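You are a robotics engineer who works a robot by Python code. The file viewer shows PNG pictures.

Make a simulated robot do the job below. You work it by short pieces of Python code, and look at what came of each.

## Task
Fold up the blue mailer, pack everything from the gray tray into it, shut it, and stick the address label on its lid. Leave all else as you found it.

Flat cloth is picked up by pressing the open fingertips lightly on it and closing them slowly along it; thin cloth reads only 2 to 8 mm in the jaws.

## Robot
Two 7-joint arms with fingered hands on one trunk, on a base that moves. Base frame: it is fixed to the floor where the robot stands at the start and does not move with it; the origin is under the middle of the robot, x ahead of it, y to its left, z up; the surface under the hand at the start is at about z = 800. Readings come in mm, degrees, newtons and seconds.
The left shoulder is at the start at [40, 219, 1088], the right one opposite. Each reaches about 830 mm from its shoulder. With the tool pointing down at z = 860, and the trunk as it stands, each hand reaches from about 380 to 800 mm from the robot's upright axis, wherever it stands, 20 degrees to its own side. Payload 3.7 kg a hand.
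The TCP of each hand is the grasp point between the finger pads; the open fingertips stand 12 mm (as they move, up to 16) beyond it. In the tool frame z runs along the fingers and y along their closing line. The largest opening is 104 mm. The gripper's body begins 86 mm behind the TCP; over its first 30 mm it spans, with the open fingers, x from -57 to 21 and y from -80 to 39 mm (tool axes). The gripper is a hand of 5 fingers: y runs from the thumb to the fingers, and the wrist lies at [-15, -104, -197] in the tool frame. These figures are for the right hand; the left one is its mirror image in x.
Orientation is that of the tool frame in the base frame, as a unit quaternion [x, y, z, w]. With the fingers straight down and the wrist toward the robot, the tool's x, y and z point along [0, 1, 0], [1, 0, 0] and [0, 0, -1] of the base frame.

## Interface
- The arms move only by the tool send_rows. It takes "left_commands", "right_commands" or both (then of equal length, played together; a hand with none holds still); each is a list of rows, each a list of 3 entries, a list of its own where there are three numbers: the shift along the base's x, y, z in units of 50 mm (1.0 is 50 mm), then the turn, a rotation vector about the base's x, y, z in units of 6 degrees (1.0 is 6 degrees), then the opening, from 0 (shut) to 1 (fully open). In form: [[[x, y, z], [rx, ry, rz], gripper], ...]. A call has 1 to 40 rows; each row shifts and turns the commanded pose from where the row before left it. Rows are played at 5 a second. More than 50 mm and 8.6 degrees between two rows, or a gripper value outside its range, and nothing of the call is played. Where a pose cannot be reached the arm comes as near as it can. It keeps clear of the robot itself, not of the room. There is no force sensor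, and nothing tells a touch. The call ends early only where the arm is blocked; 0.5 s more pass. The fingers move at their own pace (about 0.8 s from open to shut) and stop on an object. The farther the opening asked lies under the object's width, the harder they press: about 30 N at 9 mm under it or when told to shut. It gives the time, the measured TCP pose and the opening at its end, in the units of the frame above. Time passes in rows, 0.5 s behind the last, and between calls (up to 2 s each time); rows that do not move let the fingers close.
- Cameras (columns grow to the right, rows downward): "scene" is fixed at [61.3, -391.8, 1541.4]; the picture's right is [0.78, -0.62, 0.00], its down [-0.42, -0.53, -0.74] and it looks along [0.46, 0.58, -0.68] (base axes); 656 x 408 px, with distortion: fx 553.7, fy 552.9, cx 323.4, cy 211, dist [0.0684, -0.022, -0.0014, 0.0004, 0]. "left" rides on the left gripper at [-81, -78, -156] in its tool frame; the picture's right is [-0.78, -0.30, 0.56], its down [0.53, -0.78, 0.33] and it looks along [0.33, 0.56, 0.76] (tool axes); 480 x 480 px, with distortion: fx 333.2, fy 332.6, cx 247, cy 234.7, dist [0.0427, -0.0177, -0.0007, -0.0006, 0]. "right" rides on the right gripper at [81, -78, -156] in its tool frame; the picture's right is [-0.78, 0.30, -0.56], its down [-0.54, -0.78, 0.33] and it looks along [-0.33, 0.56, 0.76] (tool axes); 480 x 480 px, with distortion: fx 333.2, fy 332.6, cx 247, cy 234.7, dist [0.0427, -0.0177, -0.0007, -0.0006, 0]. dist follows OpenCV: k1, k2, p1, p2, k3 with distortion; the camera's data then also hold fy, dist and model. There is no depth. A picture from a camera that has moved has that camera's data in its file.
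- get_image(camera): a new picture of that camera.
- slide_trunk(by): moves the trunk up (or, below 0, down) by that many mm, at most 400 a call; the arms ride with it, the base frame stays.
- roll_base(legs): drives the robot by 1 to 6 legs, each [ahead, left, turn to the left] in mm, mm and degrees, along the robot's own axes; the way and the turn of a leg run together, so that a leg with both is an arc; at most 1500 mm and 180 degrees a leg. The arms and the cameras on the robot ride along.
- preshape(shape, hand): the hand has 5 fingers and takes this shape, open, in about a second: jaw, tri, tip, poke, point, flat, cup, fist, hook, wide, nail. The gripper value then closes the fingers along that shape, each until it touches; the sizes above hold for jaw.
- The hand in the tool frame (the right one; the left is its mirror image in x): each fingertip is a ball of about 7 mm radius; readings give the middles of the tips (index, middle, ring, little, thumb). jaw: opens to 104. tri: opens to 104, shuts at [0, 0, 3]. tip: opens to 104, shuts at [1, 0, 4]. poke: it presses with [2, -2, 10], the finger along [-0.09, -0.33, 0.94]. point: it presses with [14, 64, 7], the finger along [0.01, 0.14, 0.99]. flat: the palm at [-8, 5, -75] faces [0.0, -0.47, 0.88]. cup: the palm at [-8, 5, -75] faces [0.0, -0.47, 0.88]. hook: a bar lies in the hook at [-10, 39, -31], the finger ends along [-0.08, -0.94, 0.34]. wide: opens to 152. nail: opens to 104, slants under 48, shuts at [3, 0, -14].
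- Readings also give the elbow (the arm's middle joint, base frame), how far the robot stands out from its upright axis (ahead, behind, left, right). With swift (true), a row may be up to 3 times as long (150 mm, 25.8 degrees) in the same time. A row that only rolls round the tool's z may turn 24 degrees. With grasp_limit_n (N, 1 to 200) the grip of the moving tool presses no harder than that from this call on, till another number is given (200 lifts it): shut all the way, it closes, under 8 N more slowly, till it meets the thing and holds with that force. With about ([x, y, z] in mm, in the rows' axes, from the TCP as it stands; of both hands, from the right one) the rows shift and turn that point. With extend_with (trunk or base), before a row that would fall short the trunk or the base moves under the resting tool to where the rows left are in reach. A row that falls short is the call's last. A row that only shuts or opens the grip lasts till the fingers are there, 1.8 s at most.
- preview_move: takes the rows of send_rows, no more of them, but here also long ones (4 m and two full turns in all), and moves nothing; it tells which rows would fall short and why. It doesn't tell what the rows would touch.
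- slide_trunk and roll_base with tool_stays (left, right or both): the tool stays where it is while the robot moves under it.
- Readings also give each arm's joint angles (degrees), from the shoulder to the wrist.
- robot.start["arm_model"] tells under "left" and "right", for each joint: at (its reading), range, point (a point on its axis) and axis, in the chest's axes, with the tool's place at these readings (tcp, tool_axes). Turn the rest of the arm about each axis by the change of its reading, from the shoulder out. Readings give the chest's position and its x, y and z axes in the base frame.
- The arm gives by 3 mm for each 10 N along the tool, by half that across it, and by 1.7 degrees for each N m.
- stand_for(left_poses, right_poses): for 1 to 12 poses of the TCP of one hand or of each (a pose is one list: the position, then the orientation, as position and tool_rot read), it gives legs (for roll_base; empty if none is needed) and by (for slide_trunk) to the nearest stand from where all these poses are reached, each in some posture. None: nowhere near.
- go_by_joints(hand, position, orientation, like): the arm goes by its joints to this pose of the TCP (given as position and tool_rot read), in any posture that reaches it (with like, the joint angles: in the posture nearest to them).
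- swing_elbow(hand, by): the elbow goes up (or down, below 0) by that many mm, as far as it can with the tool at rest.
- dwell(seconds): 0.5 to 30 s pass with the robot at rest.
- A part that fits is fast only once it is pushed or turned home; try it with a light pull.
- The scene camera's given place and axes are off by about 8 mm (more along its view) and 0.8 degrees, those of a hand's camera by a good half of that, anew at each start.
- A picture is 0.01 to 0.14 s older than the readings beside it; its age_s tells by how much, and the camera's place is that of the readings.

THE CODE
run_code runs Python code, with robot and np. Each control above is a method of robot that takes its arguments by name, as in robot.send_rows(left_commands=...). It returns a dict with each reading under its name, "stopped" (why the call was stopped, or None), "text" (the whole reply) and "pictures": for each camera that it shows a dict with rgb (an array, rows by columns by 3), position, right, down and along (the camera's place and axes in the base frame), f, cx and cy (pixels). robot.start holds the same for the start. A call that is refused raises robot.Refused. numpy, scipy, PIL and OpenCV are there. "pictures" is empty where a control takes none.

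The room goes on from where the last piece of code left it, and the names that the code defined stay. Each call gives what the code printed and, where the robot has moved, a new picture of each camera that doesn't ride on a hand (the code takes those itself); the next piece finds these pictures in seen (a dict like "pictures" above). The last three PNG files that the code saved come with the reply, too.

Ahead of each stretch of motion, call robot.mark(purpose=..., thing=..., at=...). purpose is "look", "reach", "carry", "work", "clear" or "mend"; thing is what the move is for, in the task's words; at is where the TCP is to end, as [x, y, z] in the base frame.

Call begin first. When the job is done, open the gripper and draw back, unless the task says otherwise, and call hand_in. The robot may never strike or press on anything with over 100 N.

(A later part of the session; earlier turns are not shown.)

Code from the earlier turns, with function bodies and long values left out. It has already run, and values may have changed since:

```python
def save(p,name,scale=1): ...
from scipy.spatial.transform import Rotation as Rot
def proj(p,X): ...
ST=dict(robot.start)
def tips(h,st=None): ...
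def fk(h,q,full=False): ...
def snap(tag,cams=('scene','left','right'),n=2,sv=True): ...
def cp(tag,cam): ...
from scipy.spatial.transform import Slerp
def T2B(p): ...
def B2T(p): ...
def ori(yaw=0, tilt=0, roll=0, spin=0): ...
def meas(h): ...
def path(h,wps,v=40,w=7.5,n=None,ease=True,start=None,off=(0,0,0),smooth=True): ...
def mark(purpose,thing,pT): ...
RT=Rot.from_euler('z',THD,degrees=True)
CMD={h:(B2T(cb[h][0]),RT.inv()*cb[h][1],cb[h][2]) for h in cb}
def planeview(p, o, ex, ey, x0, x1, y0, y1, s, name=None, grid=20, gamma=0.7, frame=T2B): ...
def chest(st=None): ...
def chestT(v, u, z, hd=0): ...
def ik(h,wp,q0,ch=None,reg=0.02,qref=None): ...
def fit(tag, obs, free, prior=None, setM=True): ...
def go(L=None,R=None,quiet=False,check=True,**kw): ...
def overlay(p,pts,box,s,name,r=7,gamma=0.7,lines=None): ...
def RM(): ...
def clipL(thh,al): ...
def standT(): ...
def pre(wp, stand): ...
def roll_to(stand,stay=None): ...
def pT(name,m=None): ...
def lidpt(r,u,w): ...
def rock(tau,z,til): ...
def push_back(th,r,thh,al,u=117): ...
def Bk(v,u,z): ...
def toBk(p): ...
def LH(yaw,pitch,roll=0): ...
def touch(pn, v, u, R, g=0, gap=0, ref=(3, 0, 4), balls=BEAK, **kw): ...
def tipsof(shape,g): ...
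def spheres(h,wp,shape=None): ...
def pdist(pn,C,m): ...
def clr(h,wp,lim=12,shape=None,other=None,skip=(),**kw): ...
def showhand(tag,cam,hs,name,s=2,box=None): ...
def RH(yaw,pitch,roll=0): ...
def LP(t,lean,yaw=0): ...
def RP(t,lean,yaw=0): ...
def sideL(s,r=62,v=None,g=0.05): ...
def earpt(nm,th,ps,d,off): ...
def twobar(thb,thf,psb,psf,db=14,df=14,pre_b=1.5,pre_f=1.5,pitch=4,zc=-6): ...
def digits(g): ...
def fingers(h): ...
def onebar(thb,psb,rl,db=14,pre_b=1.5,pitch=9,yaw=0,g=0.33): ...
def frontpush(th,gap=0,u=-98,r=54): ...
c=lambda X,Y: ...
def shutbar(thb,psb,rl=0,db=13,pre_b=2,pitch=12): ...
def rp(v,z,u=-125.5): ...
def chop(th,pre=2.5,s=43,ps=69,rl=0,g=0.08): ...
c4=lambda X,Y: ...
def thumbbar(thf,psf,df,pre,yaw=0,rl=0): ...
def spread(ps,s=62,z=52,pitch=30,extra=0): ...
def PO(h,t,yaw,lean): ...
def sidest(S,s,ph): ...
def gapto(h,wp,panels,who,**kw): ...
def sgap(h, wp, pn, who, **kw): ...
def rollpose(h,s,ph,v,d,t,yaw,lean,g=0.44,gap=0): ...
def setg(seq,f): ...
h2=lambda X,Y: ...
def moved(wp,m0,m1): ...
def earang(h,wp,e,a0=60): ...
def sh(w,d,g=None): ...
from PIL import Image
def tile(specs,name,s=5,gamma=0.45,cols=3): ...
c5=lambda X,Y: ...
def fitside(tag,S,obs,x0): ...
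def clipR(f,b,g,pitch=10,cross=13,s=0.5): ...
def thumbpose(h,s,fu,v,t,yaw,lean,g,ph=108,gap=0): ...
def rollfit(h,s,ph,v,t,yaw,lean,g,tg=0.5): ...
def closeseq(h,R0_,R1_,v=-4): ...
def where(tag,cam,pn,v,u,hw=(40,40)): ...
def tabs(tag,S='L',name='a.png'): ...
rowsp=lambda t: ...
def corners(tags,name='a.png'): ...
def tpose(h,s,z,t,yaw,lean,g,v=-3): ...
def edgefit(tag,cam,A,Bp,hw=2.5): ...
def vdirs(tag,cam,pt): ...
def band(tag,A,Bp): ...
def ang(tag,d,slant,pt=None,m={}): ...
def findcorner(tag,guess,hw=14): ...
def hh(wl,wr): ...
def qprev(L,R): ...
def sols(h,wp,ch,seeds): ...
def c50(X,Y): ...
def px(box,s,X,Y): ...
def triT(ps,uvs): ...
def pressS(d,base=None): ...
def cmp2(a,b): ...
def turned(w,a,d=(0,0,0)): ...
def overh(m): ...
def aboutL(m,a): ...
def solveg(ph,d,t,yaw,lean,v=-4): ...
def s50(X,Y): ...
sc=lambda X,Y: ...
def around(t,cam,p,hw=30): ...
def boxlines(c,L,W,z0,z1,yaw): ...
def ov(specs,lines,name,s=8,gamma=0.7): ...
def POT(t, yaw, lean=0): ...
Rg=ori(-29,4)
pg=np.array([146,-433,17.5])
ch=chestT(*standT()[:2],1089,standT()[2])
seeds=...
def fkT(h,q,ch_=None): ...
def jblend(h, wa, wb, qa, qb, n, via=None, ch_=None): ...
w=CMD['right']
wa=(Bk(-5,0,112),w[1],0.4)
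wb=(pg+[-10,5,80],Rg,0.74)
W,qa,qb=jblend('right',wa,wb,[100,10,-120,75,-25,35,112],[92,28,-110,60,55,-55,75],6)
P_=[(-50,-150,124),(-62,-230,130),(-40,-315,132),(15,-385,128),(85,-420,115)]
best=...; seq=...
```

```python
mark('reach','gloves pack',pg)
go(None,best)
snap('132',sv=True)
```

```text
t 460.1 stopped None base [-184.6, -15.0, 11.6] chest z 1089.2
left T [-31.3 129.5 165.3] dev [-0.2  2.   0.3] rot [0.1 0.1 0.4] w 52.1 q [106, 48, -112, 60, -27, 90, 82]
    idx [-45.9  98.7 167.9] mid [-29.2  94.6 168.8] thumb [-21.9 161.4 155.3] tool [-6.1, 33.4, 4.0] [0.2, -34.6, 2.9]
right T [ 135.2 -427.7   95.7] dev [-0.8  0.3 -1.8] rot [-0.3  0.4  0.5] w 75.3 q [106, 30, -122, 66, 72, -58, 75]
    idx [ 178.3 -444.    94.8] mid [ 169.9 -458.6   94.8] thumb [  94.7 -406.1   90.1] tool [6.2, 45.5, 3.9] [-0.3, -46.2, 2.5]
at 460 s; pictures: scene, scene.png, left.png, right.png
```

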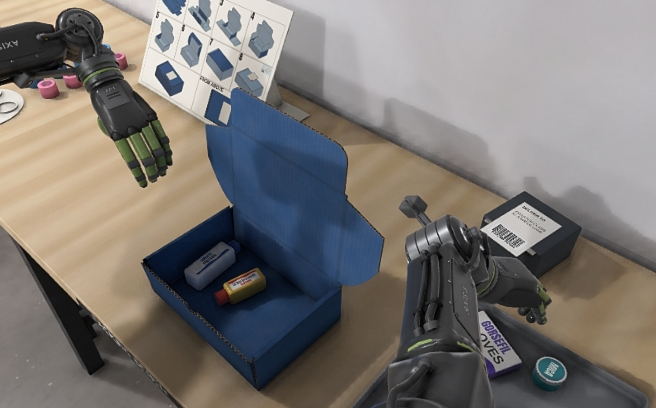

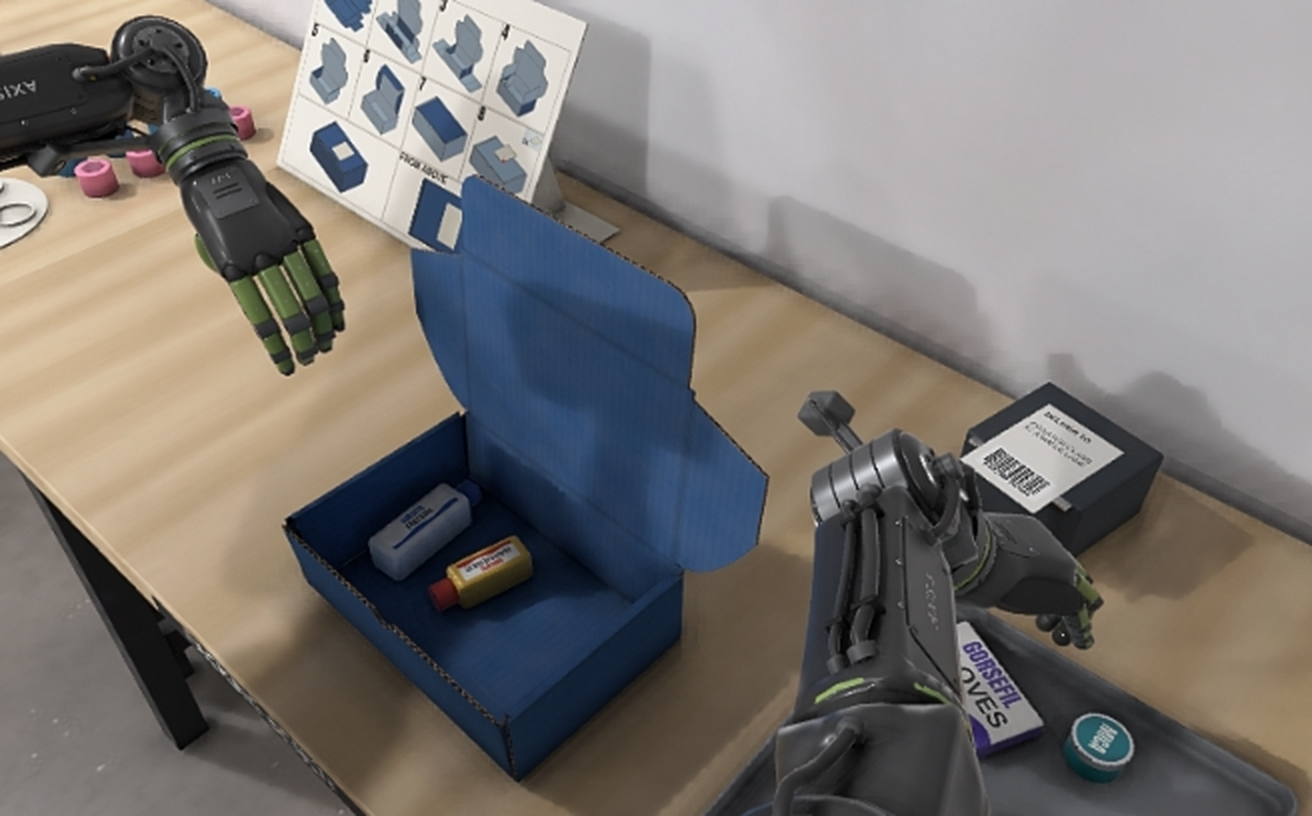

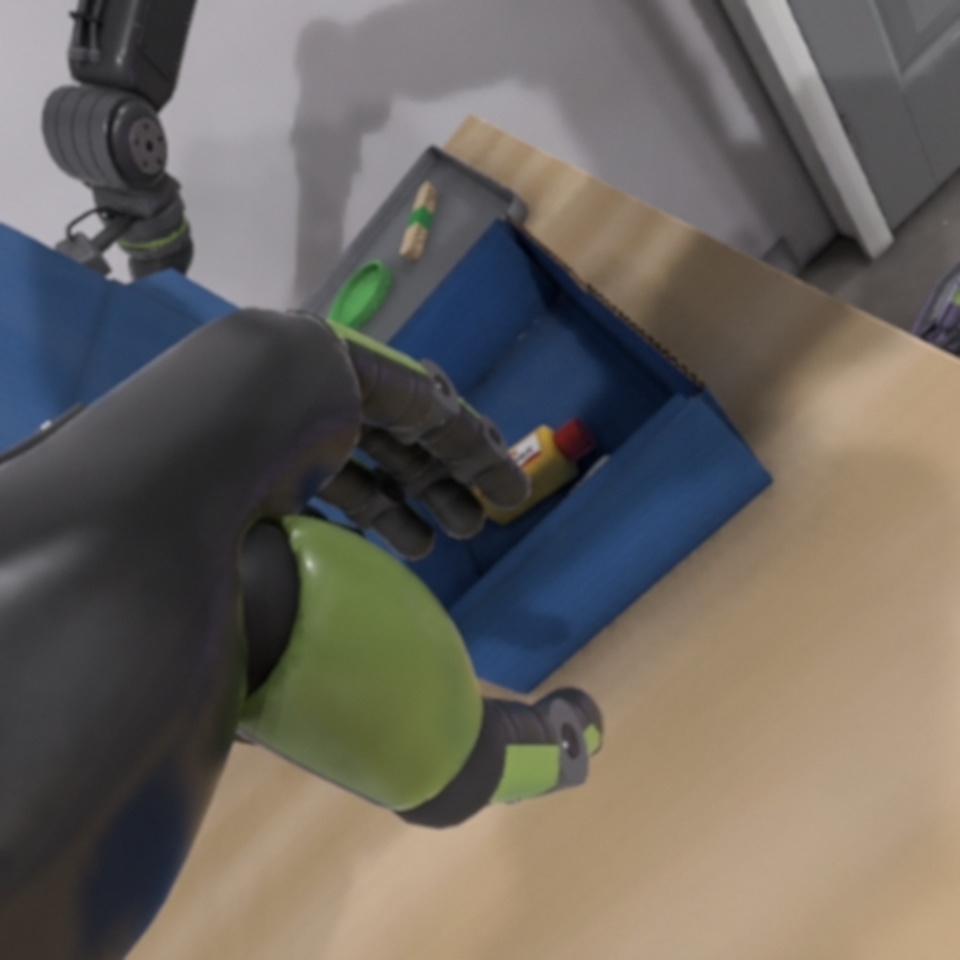

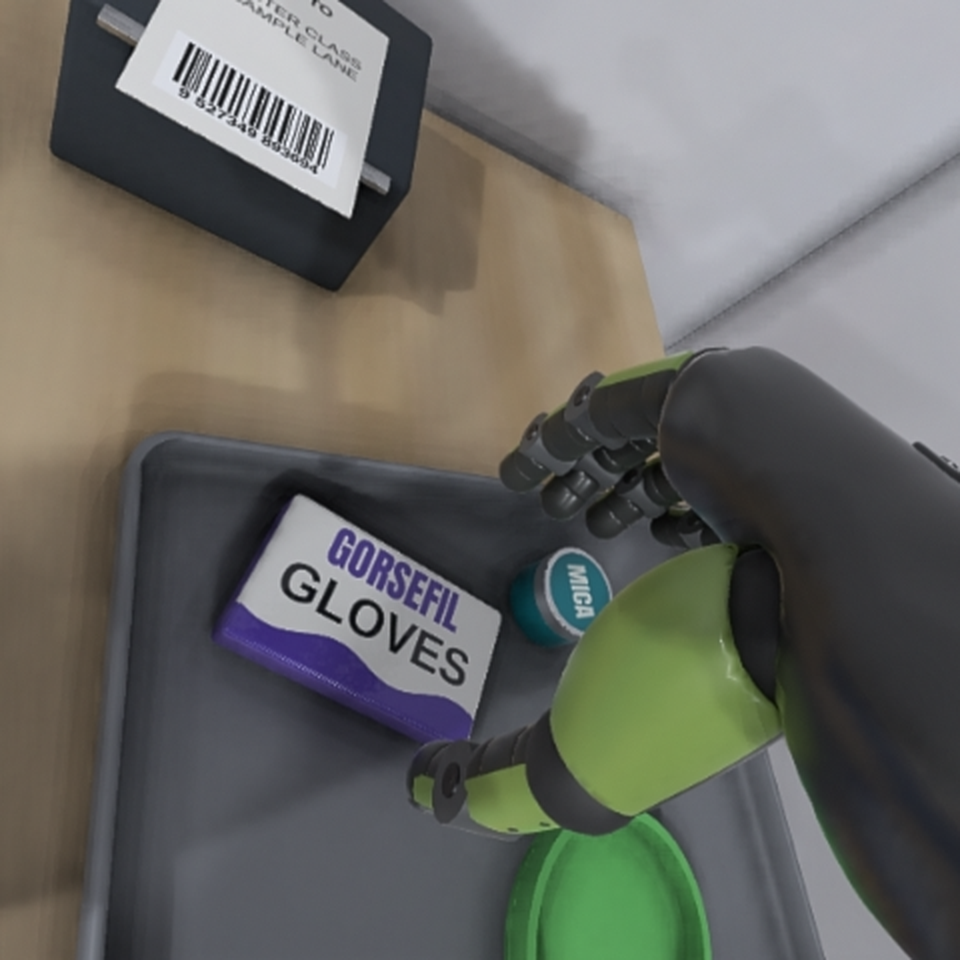

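```python
ps,pr=cp('130','scene'),cp('132','right')
sp=lambda v,u: proj(ps,T2B([v,u,21]))[0]
for n,a,b in [('gl far L',sp(194,-403),(300,494)),('gl far R',sp(146,-490),(501,612)),('gl purple L',sp(152,-380),(235,601)),('mica',sp(163,-526),(579,591))]:
    x,r=triT([ps,pr],[a,h2(*b)]); print(n,np.round(x,1),r)
ims=[planeview(cp(t,c_),(0,0,z),(0,-1,0),(1,0,0),360,600,-40,220,2.2,grid=20) for t,c_,z in[('132','right',20),('132','left',17),('129','right',17)]]
Image.fromarray(np.hstack(ims)).save('a.png')
obs=[('scene','flR',301.5,-190,h2(769,475)),('scene','sR',-86.5,-132.5,h2(518,781)),('scene','sR',86.5,-132.5,h2(681,637)),('scene','front',-163.5,129.5,h2(282,526)),('scene','flL',301.5,190,h2(411,250)),('left','sL',-86.5,132.5,h2(773,481)),('left','sL',86.5,132.5,h2(528,693)),('scene','back',163.5,-129.5,h2(684,570))]
fit('132',obs,['dv','du','yaw','front','back','lid'])
```

```text
gl far L [ 194.  -401.3   16.9] [-1.5  1.   0.5 -0.7]
gl far R [ 148.2 -489.1   15.8] [-0.8  0.6  0.3 -0.5]
gl purple L [ 153.2 -377.8   16.3] [-1.4  0.5  0.4 -0.4]
mica [ 154.6 -525.7   28.6] [-1.2  1.   0.5 -0.9]
{'dv': -31.8, 'du': -92.7, 'yaw': -3.6, 'front': 83.1, 'back': 85.6, 'lid': -0.1} res [0.8 0.7 0.9 0.2 1.7 1.4 1.2 0.3]
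at 460 s; pictures: a.png
```

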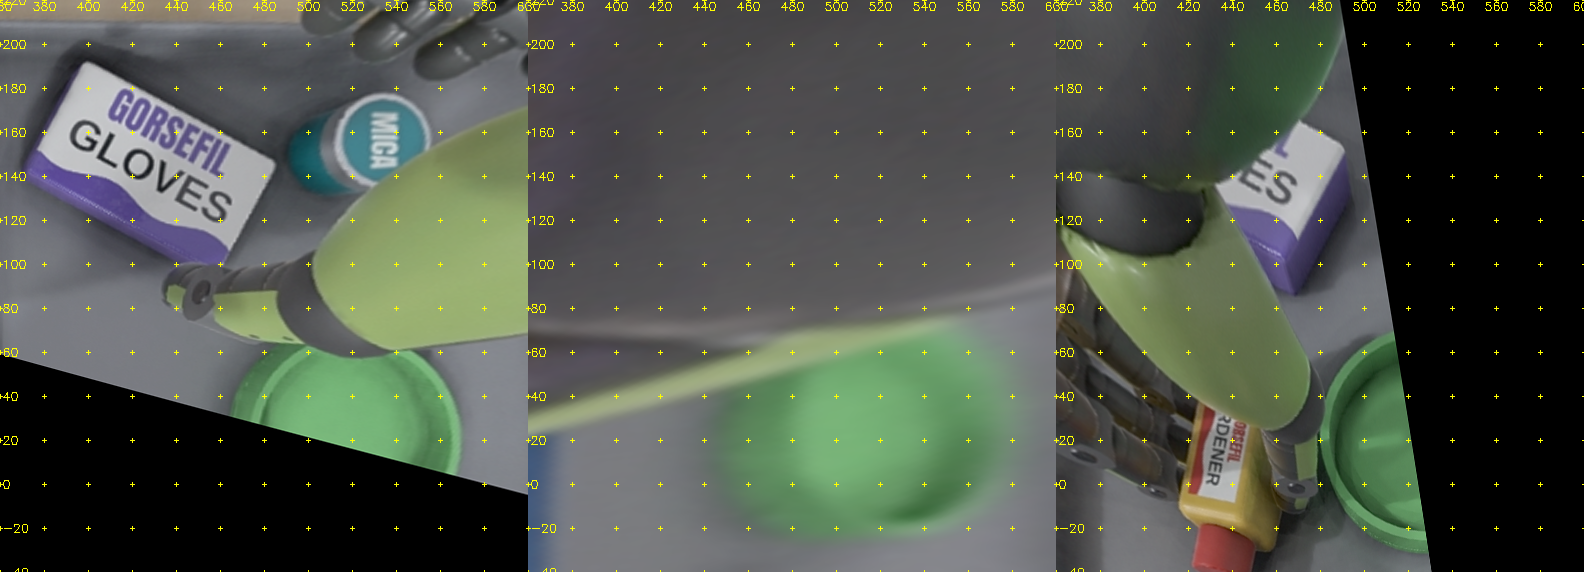

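```python
Rg=ori(-28,1); pg=np.array([145.5,-431,18.])
seq=path('right',[(pg+[-1,0,22],Rg,0.74),(pg,Rg,0.74)],v=26)
go(None,seq+[(pg,Rg,0.0)],grasp_limit_n=14)
Rp=RM()*ori(0,1); pl=(Bk(12,-52,18),Rp,0.0)
print(clr('right',(pl[0],Rp,0.55),15),'|',clr('right',(pl[0],Rp,0.68),15))
w=CMD['right']; Sl=Slerp([0,1],Rot.concatenate([Rg,Rp]))
sC=path('right',[sh(w,(-6,3,40)),(np.array([60,-395,108.]),Sl(0.3),0),(Bk(-2,-215,122),Sl(0.8),0),(Bk(6,-85,114),Rp,0),(Bk(11,-53,70),Rp,0),sh(pl,(0,0,13))],v=45)+[sh(pl,(0,0,4)),pl]
print([clr('right',(w[0],w[1],0.55),14,other=CMD['left']) for w in sC],len(sC),qprev(None,sC))
snap('133',sv=False); save(cp('133','right'),'b.png',2)
```

```text
t 462.7 stopped None base [-184.6, -15.0, 11.6] chest z 1088.9
left T [-31.2 129.6 165.2] dev [-0.1  2.1  0.2] rot [-0.   0.2  0.4] w 52.1 q [106, 48, -112, 60, -27, 90, 82]
    idx [-45.8  98.8 167.9] mid [-29.1  94.7 168.7] thumb [-21.8 161.5 155.2] tool [-6.1, 33.4, 4.0] [0.2, -34.6, 2.9]
right T [ 144.6 -431.    16.6] dev [-0.9  0.  -1.4] rot [-0.3  0.3  0.4] w 53.9 q [96, 26, -122, 57, 73, -51, 72]
    idx [ 177.9 -442.    13.5] mid [ 169.3 -456.7   14.2] thumb [ 113.3 -415.2   12.9] tool [5.7, 34.6, 3.6] [-0.5, -35.1, 3.2]
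base:mid6 6, BENCH:mid6 8 | base:mid6 6, BENCH:mid6 8
['TRAY:idx6 -7', '', '', '', '', '', '', '', '', '', '', '', '', 'base:mid6 10, BENCH:mid6 12', 'base:mid6 6, BENCH:mid6 8'] 15 ok
at 463 s; pictures: scene, b.png
```

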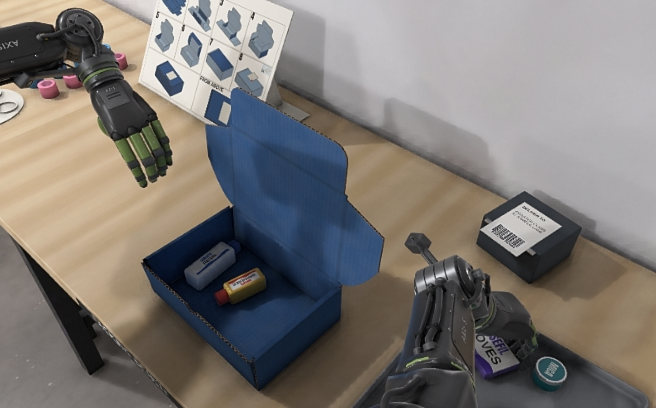

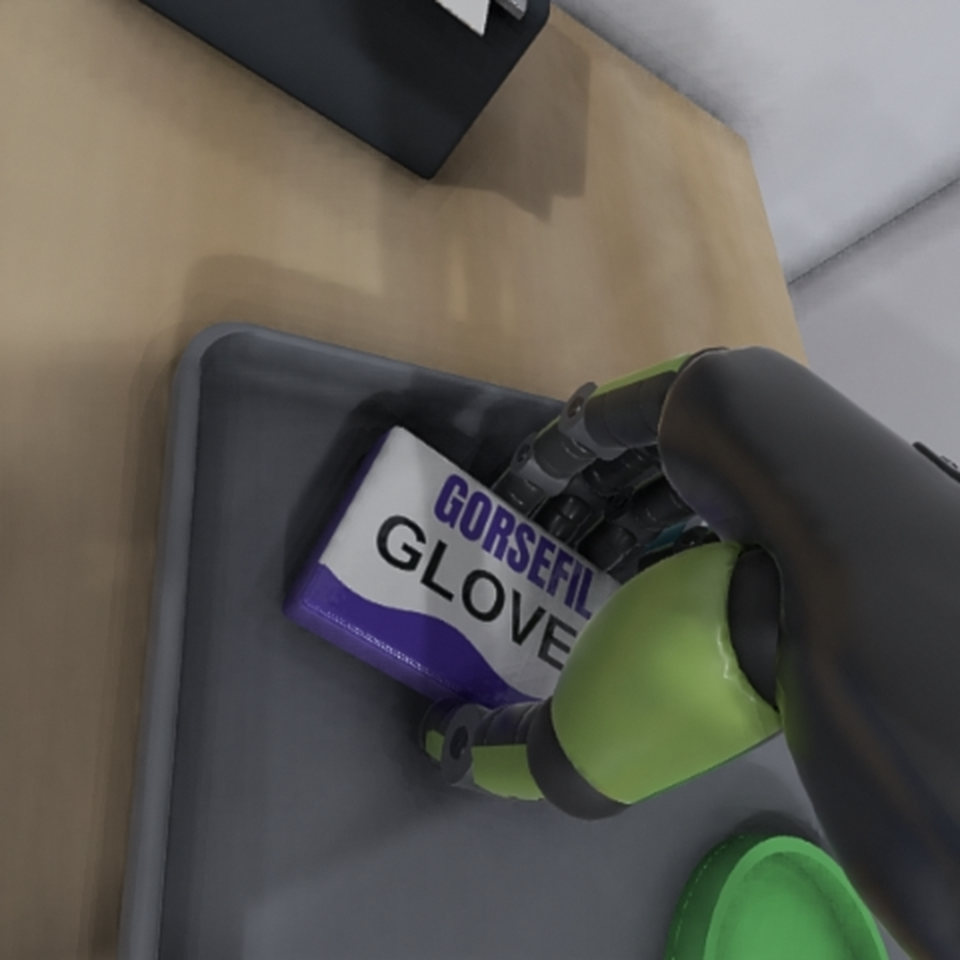

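```python
def boxview(t,cam,z,name=None,s=3.0,gamma=0.5): return planeview(cp(t,cam),Bk(0,0,z),RM().apply([0,-1,0]),RM().apply([1,0,0]),-130,130,-95,95,s,name,grid=20,gamma=gamma)
Image.fromarray(np.hstack([boxview('133','scene',27),boxview('133','scene',2)])).save('a.png')
```

```text
at 463 s; pictures: a.png
```

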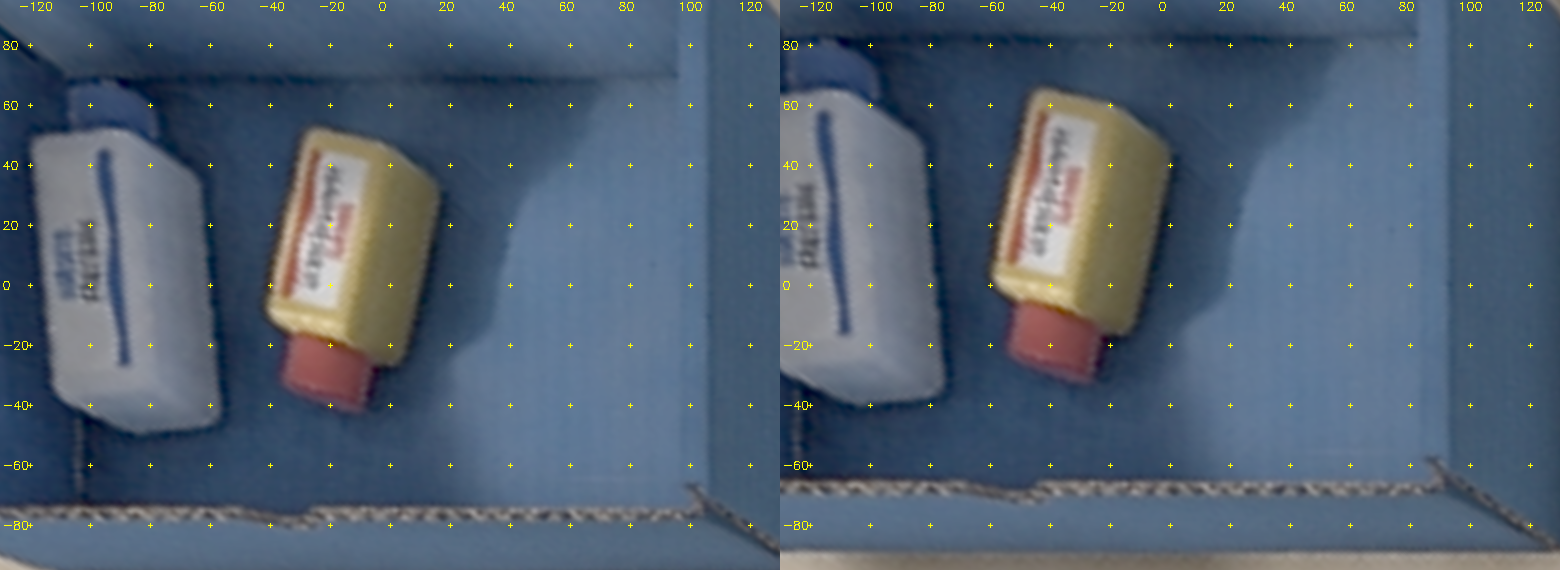

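```python
pl=(Bk(8,-58,18),Rp,0.0)
sC=path('right',[sh(w,(-6,3,40)),(np.array([60,-395,108.]),Sl(0.3),0),(Bk(-2,-215,122),Sl(0.8),0),(Bk(4,-90,114),Rp,0),(Bk(8,-59,70),Rp,0),sh(pl,(0,0,13))],v=45)+[sh(pl,(0,0,4)),pl]
mark('carry','gloves pack',pl[0])
go(None,sC+[(pl[0],Rp,0.67)])
snap('134',sv=False); save(cp('134','right'),'b.png',2)
ims=[planeview(cp(t,c_),(0,0,z),(0,-1,0),(1,0,0),450,610,-150,90,2.4,grid=20) for t,c_,z in[('133','right',16),('129','right',24),('1','right',24),('132','left',24)]]
Image.fromarray(np.hstack(ims)).save('a.png')
```

```text
t 467.0 stopped None base [-184.6, -15.0, 11.6] chest z 1088.6
left T [-31.1 129.9 165. ] dev [-0.   2.4  0. ] rot [-0.   0.2  0.4] w 52.1 q [106, 48, -112, 60, -27, 90, 82]
    idx [-45.7  99.1 167.7] mid [-29.   95.  168.5] thumb [-21.7 161.8 155. ] tool [-6.1, 33.4, 4.0] [0.2, -34.6, 2.9]
right T [ -27.  -150.1   16.7] dev [ 0.4  1.  -1.3] rot [-0.2 -0.   0.4] w 72.5 q [101, 13, -117, 98, 55, -66, 102]
    idx [  15.1 -146.5   13.2] mid [  14. -163.   13.] thumb [ -70.3 -148.3   12.8] tool [6.0, 41.8, 4.2] [-0.6, -43.4, 3.1]
at 467 s; pictures: scene, b.png, a.png
```

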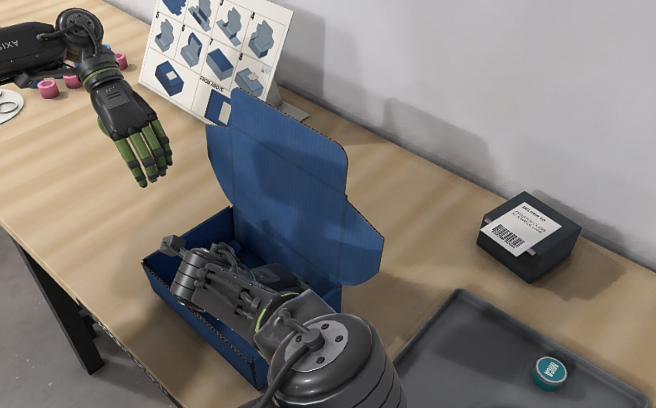

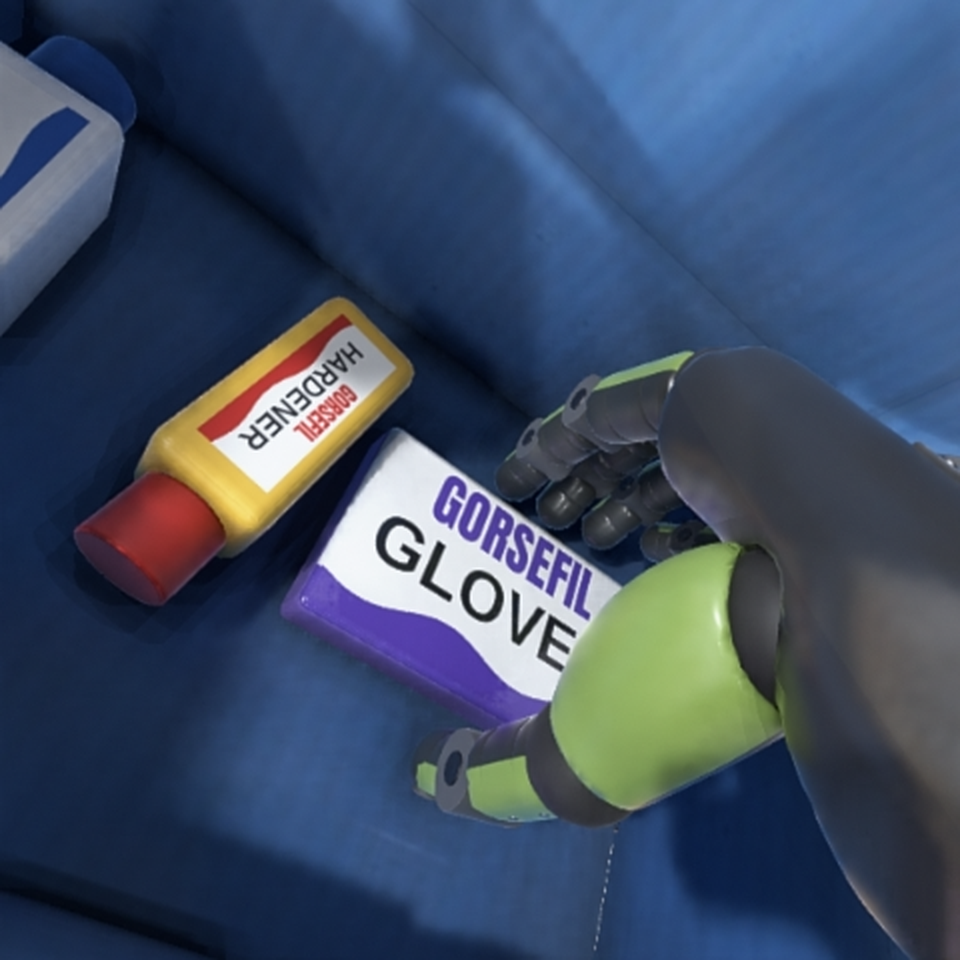

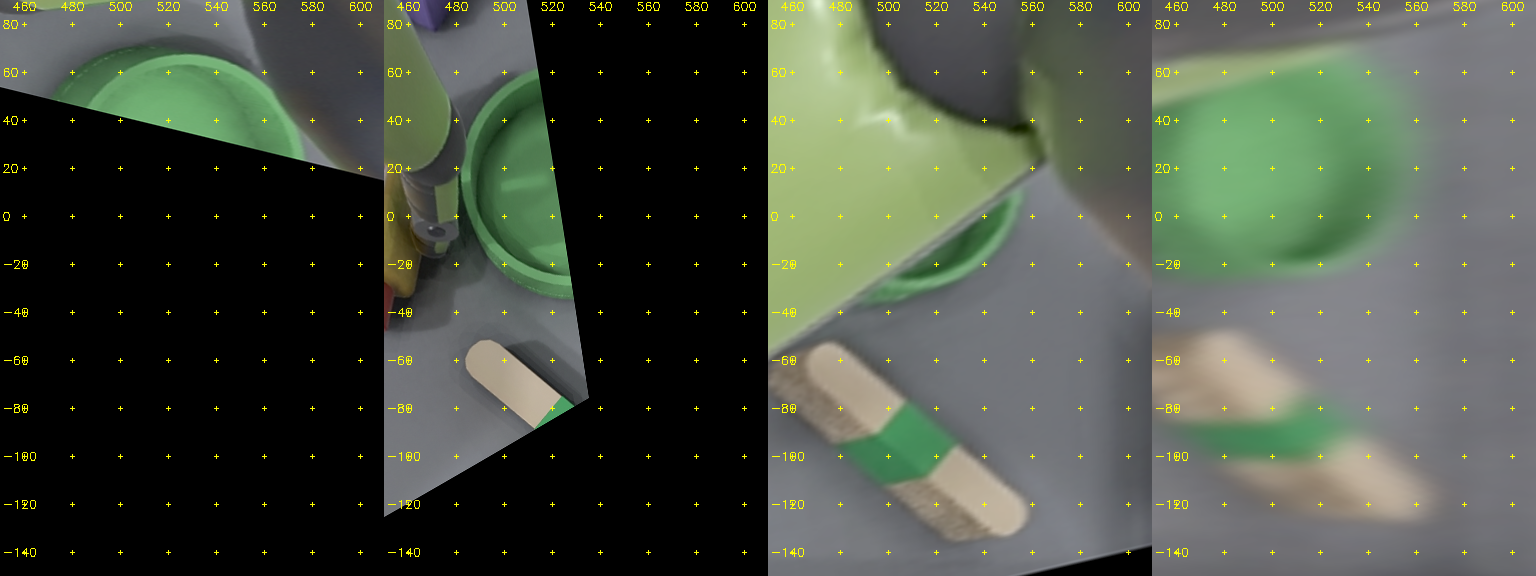

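```python
w=CMD['right']; Rg=ori(-40,1); pg=np.array([-90,-530,18.5]); Sl=Slerp([0,1],Rot.concatenate([w[1],Rg]))
seq=path('right',[(Bk(7,-60,70),w[1],0.67),(Bk(0,-105,110),w[1],0.6),(Bk(-15,-260,112),Sl(0.45),0.5),(pg+[4,30,72],Rg,0.42),(pg+[0,0,34],Rg,0.42)],v=46)
print([clr('right',x,12,other=CMD['left']) for x in seq],len(seq),qprev(None,seq+[(pg,Rg,0.42)]))
mark('reach','bundle of sticks',pg)
go(None,seq)
snap('135',sv=False); save(cp('135','right'),'b.png',2)
ims=[planeview(cp(t,c_),(0,0,z),(0,-1,0),(1,0,0),450,610,-150,90,2.8,grid=20) for t,c_,z in[('135','right',20),('129','right',20),('135','right',16)]]
Image.fromarray(np.hstack(ims)).save('a.png')
```

```text
['', '', '', '', '', '', '', '', '', '', '', 'TRAY:mid6 4'] 12 ok
t 470.6 stopped None base [-184.6, -15.0, 11.6] chest z 1089.2
left T [-31.3 129.2 166.6] dev [-0.3  1.7  1.6] rot [0.1 0.1 0.4] w 52.1 q [106, 48, -112, 59, -27, 90, 82]
    idx [-46.   98.4 169.2] mid [-29.3  94.4 170.1] thumb [-22.  161.1 156.6] tool [-6.1, 33.4, 4.0] [0.2, -34.6, 2.9]
right T [ -90.6 -528.8   51.1] dev [-0.6  1.2 -1.4] rot [-0.3  0.3  0.6] w 44.1 q [112, 71, -124, 119, 50, -75, 95]
    idx [ -65.2 -543.5   47.1] mid [ -75.2 -555.8   47.8] thumb [-113.4 -508.9   47.6] tool [4.8, 28.9, 4.4] [0.9, -30.3, 3.0]
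at 471 s; pictures: scene, b.png, a.png
```

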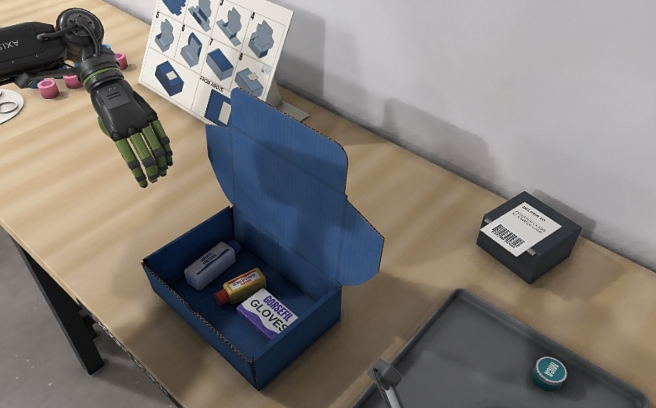

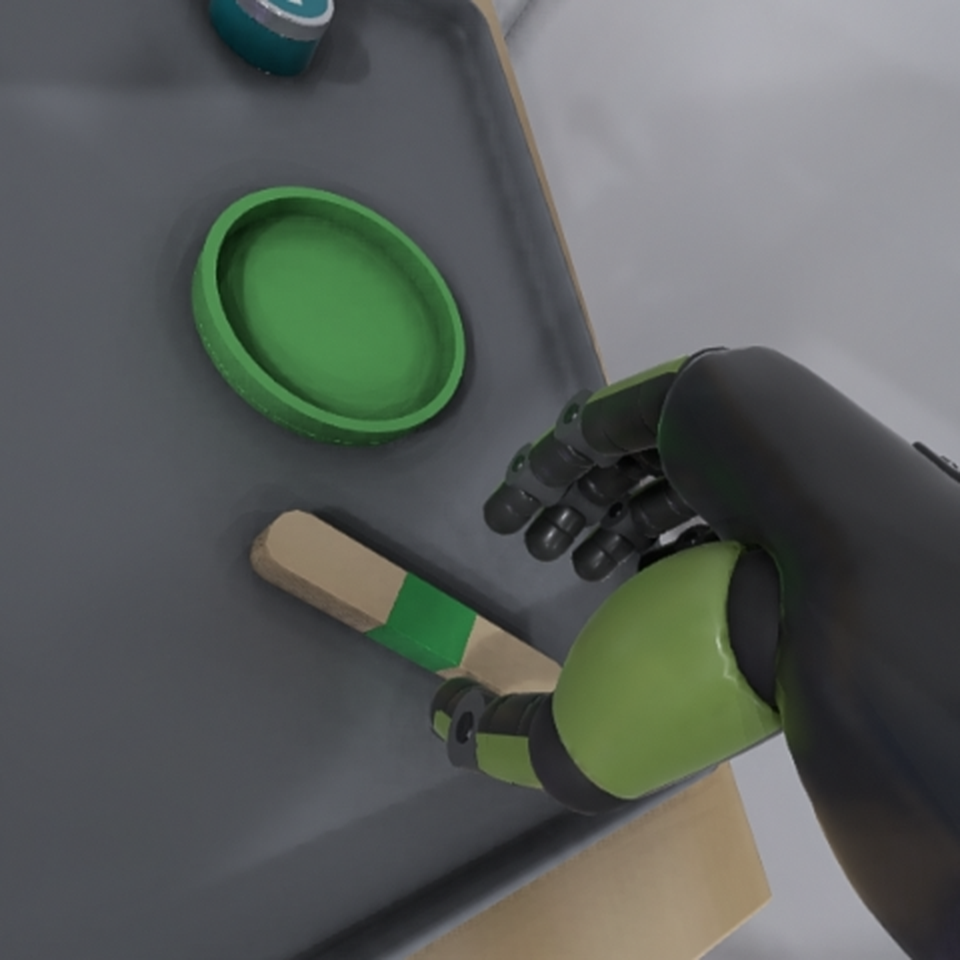

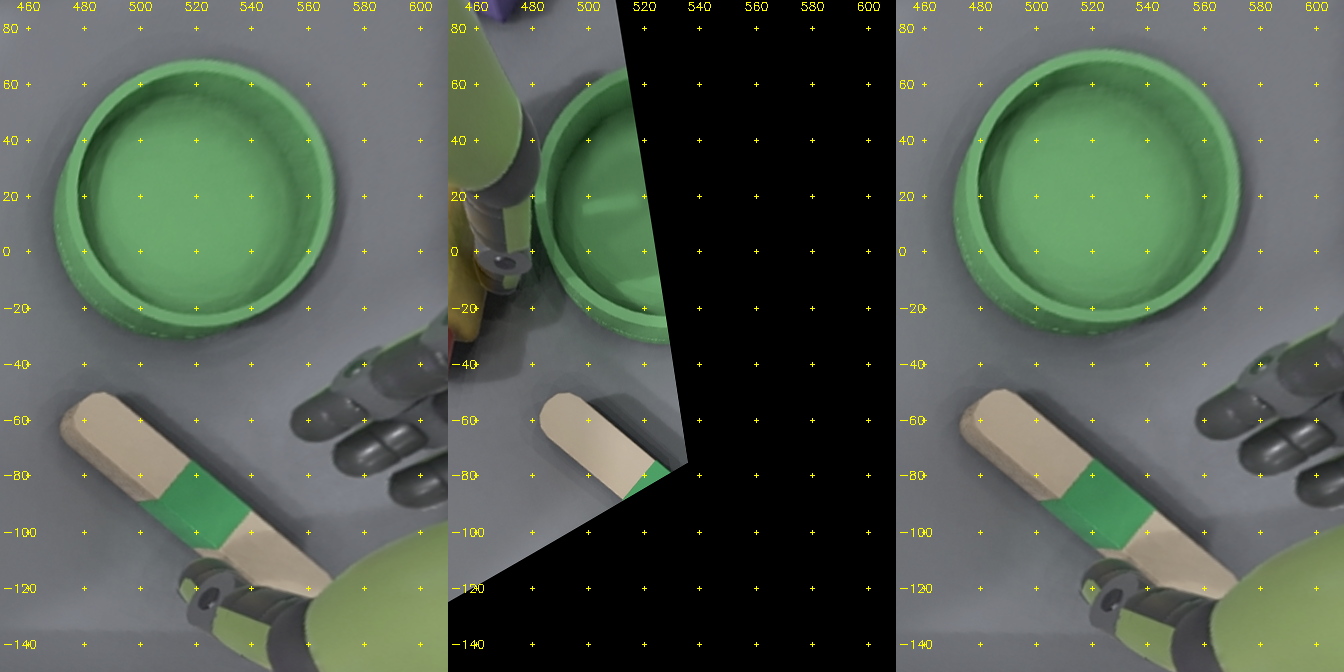

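```python
pg=np.array([-90.5,-525,18.5])
go(None,[(pg+[0,0,14],Rg,0.42),(pg+[0,0,3],Rg,0.38),(pg,Rg,0.33),(pg,Rg,0.0)],grasp_limit_n=14)
if 12<ST['right_gripper_width']<24:
    Rp=RM()*ori(10,1); pl=(Bk(6,-56,33.5),Rp,0.0); w=CMD['right']; Sl=Slerp([0,1],Rot.concatenate([Rg,Rp]))
    sC=path('right',[sh(w,(0,6,42)),(np.array([-72,-440,104.]),Sl(0.3),0),(Bk(-6,-215,120),Sl(0.8),0),(Bk(3,-88,114),Rp,0),(Bk(6,-57,76),Rp,0),sh(pl,(0,0,13))],v=46)+[sh(pl,(0,0,4)),pl]
    print([clr('right',(x[0],x[1],0.2),14,other=CMD['left']) for x in sC],len(sC))
    mark('carry','bundle of sticks',pl[0])
    go(None,sC)
snap('136',sv=False); save(cp('136','right'),'b.png',2)
```

```text
t 473.6 stopped None base [-184.6, -15.0, 11.6] chest z 1092.3
left T [-31.5 129.4 166.7] dev [-0.4  2.   1.7] rot [0.1 0.1 0.4] w 52.1 q [106, 48, -112, 59, -27, 90, 82]
    idx [-46.1  98.6 169.3] mid [-29.4  94.6 170.2] thumb [-22.1 161.3 156.7] tool [-6.1, 33.4, 4.0] [0.2, -34.6, 2.9]
right T [ -89.4 -523.2   18.3] dev [ 1.1  1.8 -0.2] rot [ 0.1 -0.   0.4] w 12.1 q [103, 70, -122, 118, 45, -73, 99]
    idx [ -77.2 -526.9   14.8] mid [ -87.1 -539.    14.8] thumb [-102.  -513.    14.8] tool [5.0, 11.7, 3.7] [-0.2, -16.3, 3.2]
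['TRAY:idx6 -7', '', '', '', '', '', '', '', '', '', '', '', '', ''] 14
t 477.2 stopped None base [-184.6, -15.0, 11.6] chest z 1087.0
left T [-31.2 130.9 166.2] dev [-0.1  3.4  1.2] rot [-0.   0.2  0.4] w 52.1 q [107, 48, -112, 60, -27, 90, 82]
    idx [-45.8 100.1 168.9] mid [-29.1  96.1 169.7] thumb [-21.8 162.8 156.2] tool [-6.1, 33.4, 4.0] [0.2, -34.6, 2.9]
right T [ -28.4 -148.9   32.8] dev [ 0.9  0.1 -0.7] rot [-0.2 -0.1  0.2] w 9.6 q [99, 18, -112, 101, 54, -64, 90]
    idx [ -17.4 -141.8   28.9] mid [ -15.9 -158.3   30. ] thumb [ -44.1 -151.9   29.9] tool [5.8, 11.7, 4.1] [-1.1, -16.0, 2.6]
at 477 s; pictures: scene, b.png
```

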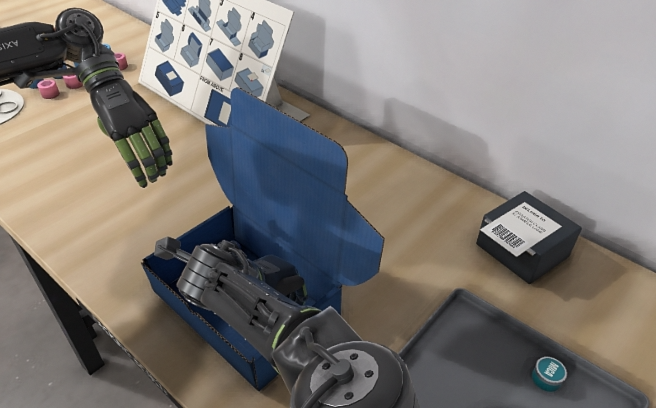

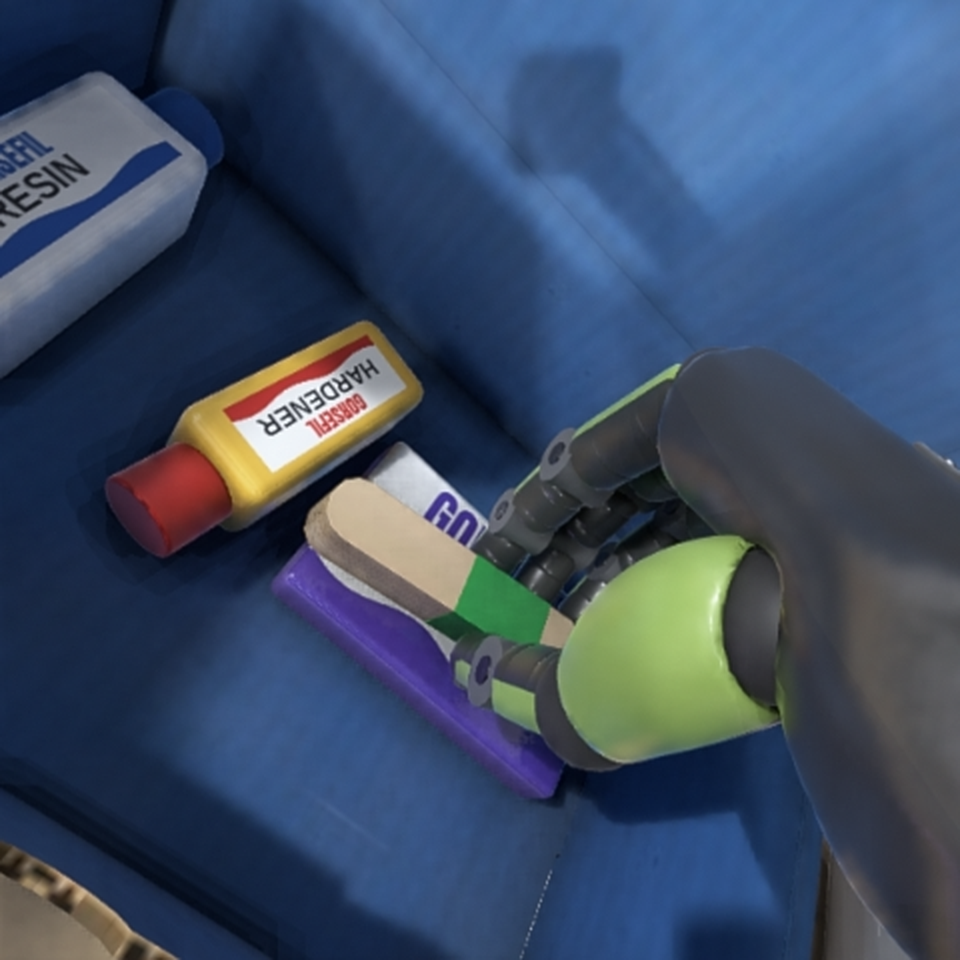

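```python
w=CMD['right']; Rg=ori(-15,1); pg=np.array([21.5,-524,18.5]); Sl=Slerp([0,1],Rot.concatenate([w[1],Rg]))
mark('reach','green mould',pg)
seq=[(w[0],w[1],0.32)]+path('right',[(Bk(6,-58,75),w[1],0.34),(Bk(0,-105,110),w[1],0.45),(Bk(0,-260,112),Sl(0.5),0.8),(pg+[-4,30,68],Rg,1.0),(pg+[0,0,20],Rg,1.0)],v=46,start=(w[0],w[1],0.32))
print([clr('right',x,12,other=CMD['left']) for x in seq],len(seq),qprev(None,seq+[(pg,Rg,1.0)]))
go(None,seq)
snap('137',sv=False)
p=cp('137','right'); circ=lambda c_,r,z: T2B([[c_[0]+r*np.cos(a),c_[1]+r*np.sin(a),z] for a in np.linspace(0,2*np.pi,60)])
overlay(p,list(tips('right')),(100,170,400,480),3,'b.png',gamma=0.7,lines=[circ(pg,48,18)])
Image.fromarray(np.hstack([planeview(p,(0,0,z),(0,-1,0),(1,0,0),450,610,-60,100,3,grid=20) for z in(18,3)])).save('a.png')
```

```text
['', '', '', '', '', '', '', '', '', '', '', 'TRAY:th6 11', 'TRAY:idx6 -7'] 13 ok
t 481.8 stopped None base [-184.6, -15.0, 11.6] chest z 1092.0
left T [-31.  130.  165.8] dev [0.  2.6 0.8] rot [0.1 0.1 0.4] w 52.1 q [106, 48, -112, 60, -27, 90, 82]
    idx [-45.7  99.3 168.4] mid [-29.   95.2 169.3] thumb [-21.7 162.  155.8] tool [-6.1, 33.4, 4.0] [0.2, -34.6, 2.9]
right T [  22.6 -523.6   36.5] dev [ 1.1  0.4 -2. ] rot [-0.   0.1  0.5] w 96.3 q [101, 61, -116, 92, 60, -49, 61]
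    idx [  78.3 -532.1   33.7] mid [  77.8 -549.5   33.4] thumb [ -34.4 -508.4   34.2] tool [5.7, 56.0, 3.7] [0.4, -59.0, 1.4]
at 483 s; pictures: scene, b.png, a.png
```

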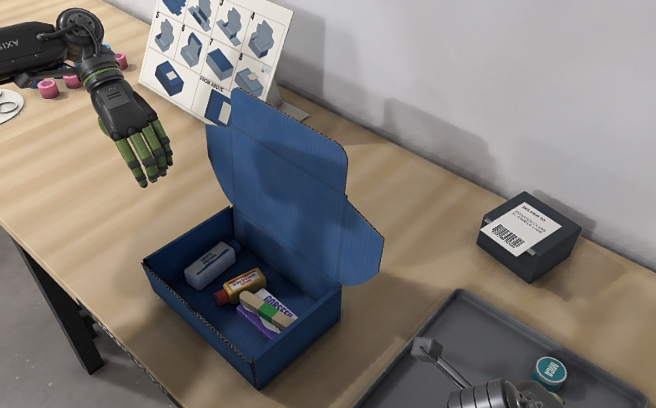

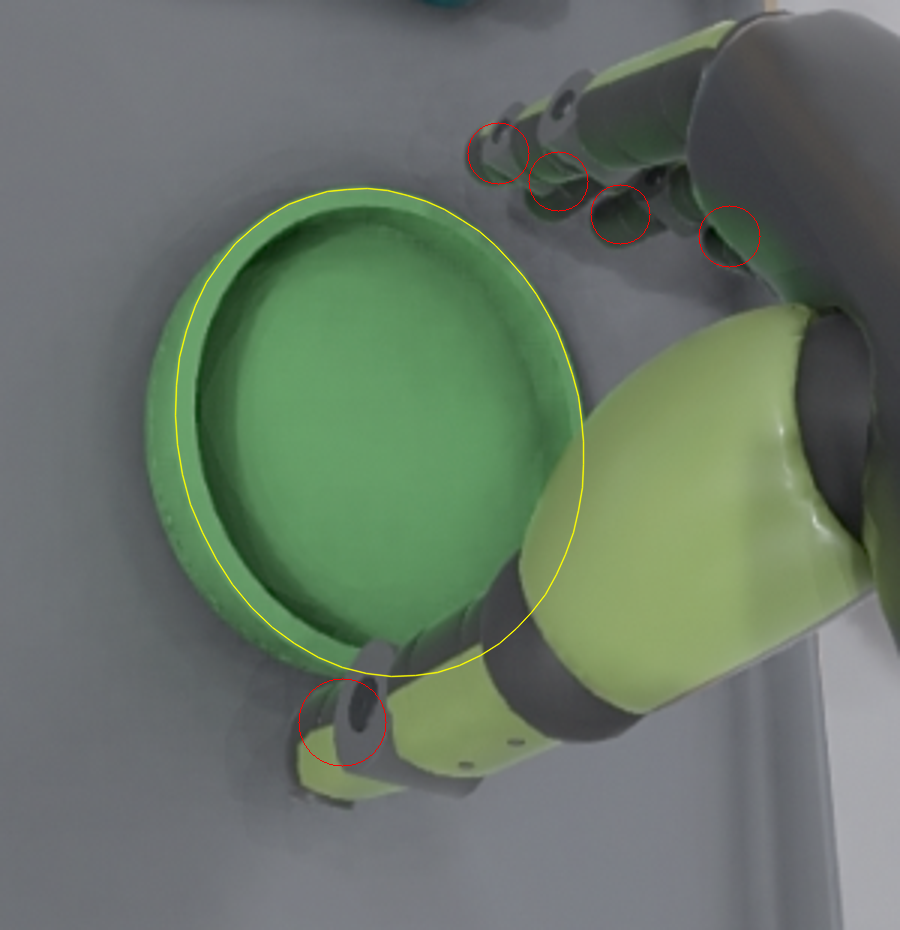

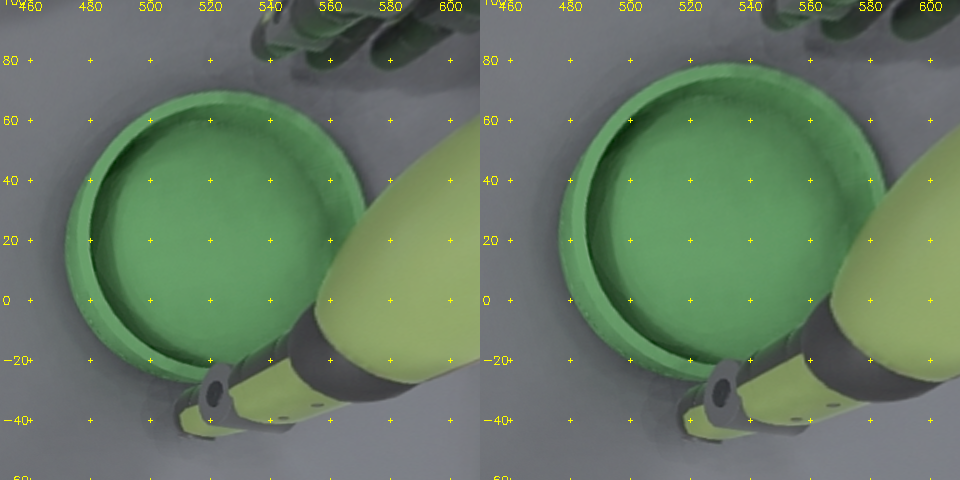

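```python
pg=np.array([21.5,-524,18.])
go(None,[(pg+[0,0,10],Rg,1.0),(pg+[0,0,3],Rg,1.0),(pg,Rg,1.0)],quiet=True)
d=meas('right')[0]-pg; print(np.round(d,1))
if d[2]<2.0: go(None,[(pg,Rg,0.0)],grasp_limit_n=12)
snap('138',sv=False); save(cp('138','right'),'b.png',2)
Rp=RM()*Rot.from_euler('x',7,degrees=True)*ori(0,1); pl=(Bk(4,56,46),Rp,0.0)
print(clr('right',(pl[0],Rp,0.93),15),'|',clr('right',(pl[0],Rp,1.0),15))
Image.fromarray(np.hstack([boxview('138','scene',35),boxview('136','right',30)])).save('a.png')
```

```text
[ 2.   0.9 -1.7]
t 486.6 stopped None base [-184.6, -15.0, 11.6] chest z 1088.0
left T [-31.  130.  165.8] dev [0.  2.6 0.8] rot [0.1 0.1 0.4] w 52.1 q [107, 48, -112, 59, -27, 90, 82]
    idx [-45.7  99.3 168.4] mid [-29.   95.2 169.3] thumb [-21.7 162.  155.8] tool [-6.1, 33.4, 4.0] [0.2, -34.6, 2.9]
right T [  23.5 -523.    16.4] dev [ 2.   1.  -1.6] rot [0.1 0.2 0.4] w 93.3 q [101, 60, -120, 92, 60, -47, 63]
    idx [  78.9 -531.4   13.3] mid [  72.5 -546.9   13.8] thumb [ -28.1 -508.9   12.9] tool [5.9, 55.7, 3.9] [0.6, -53.5, 2.7]
 |
at 487 s; pictures: scene, b.png, a.png
```

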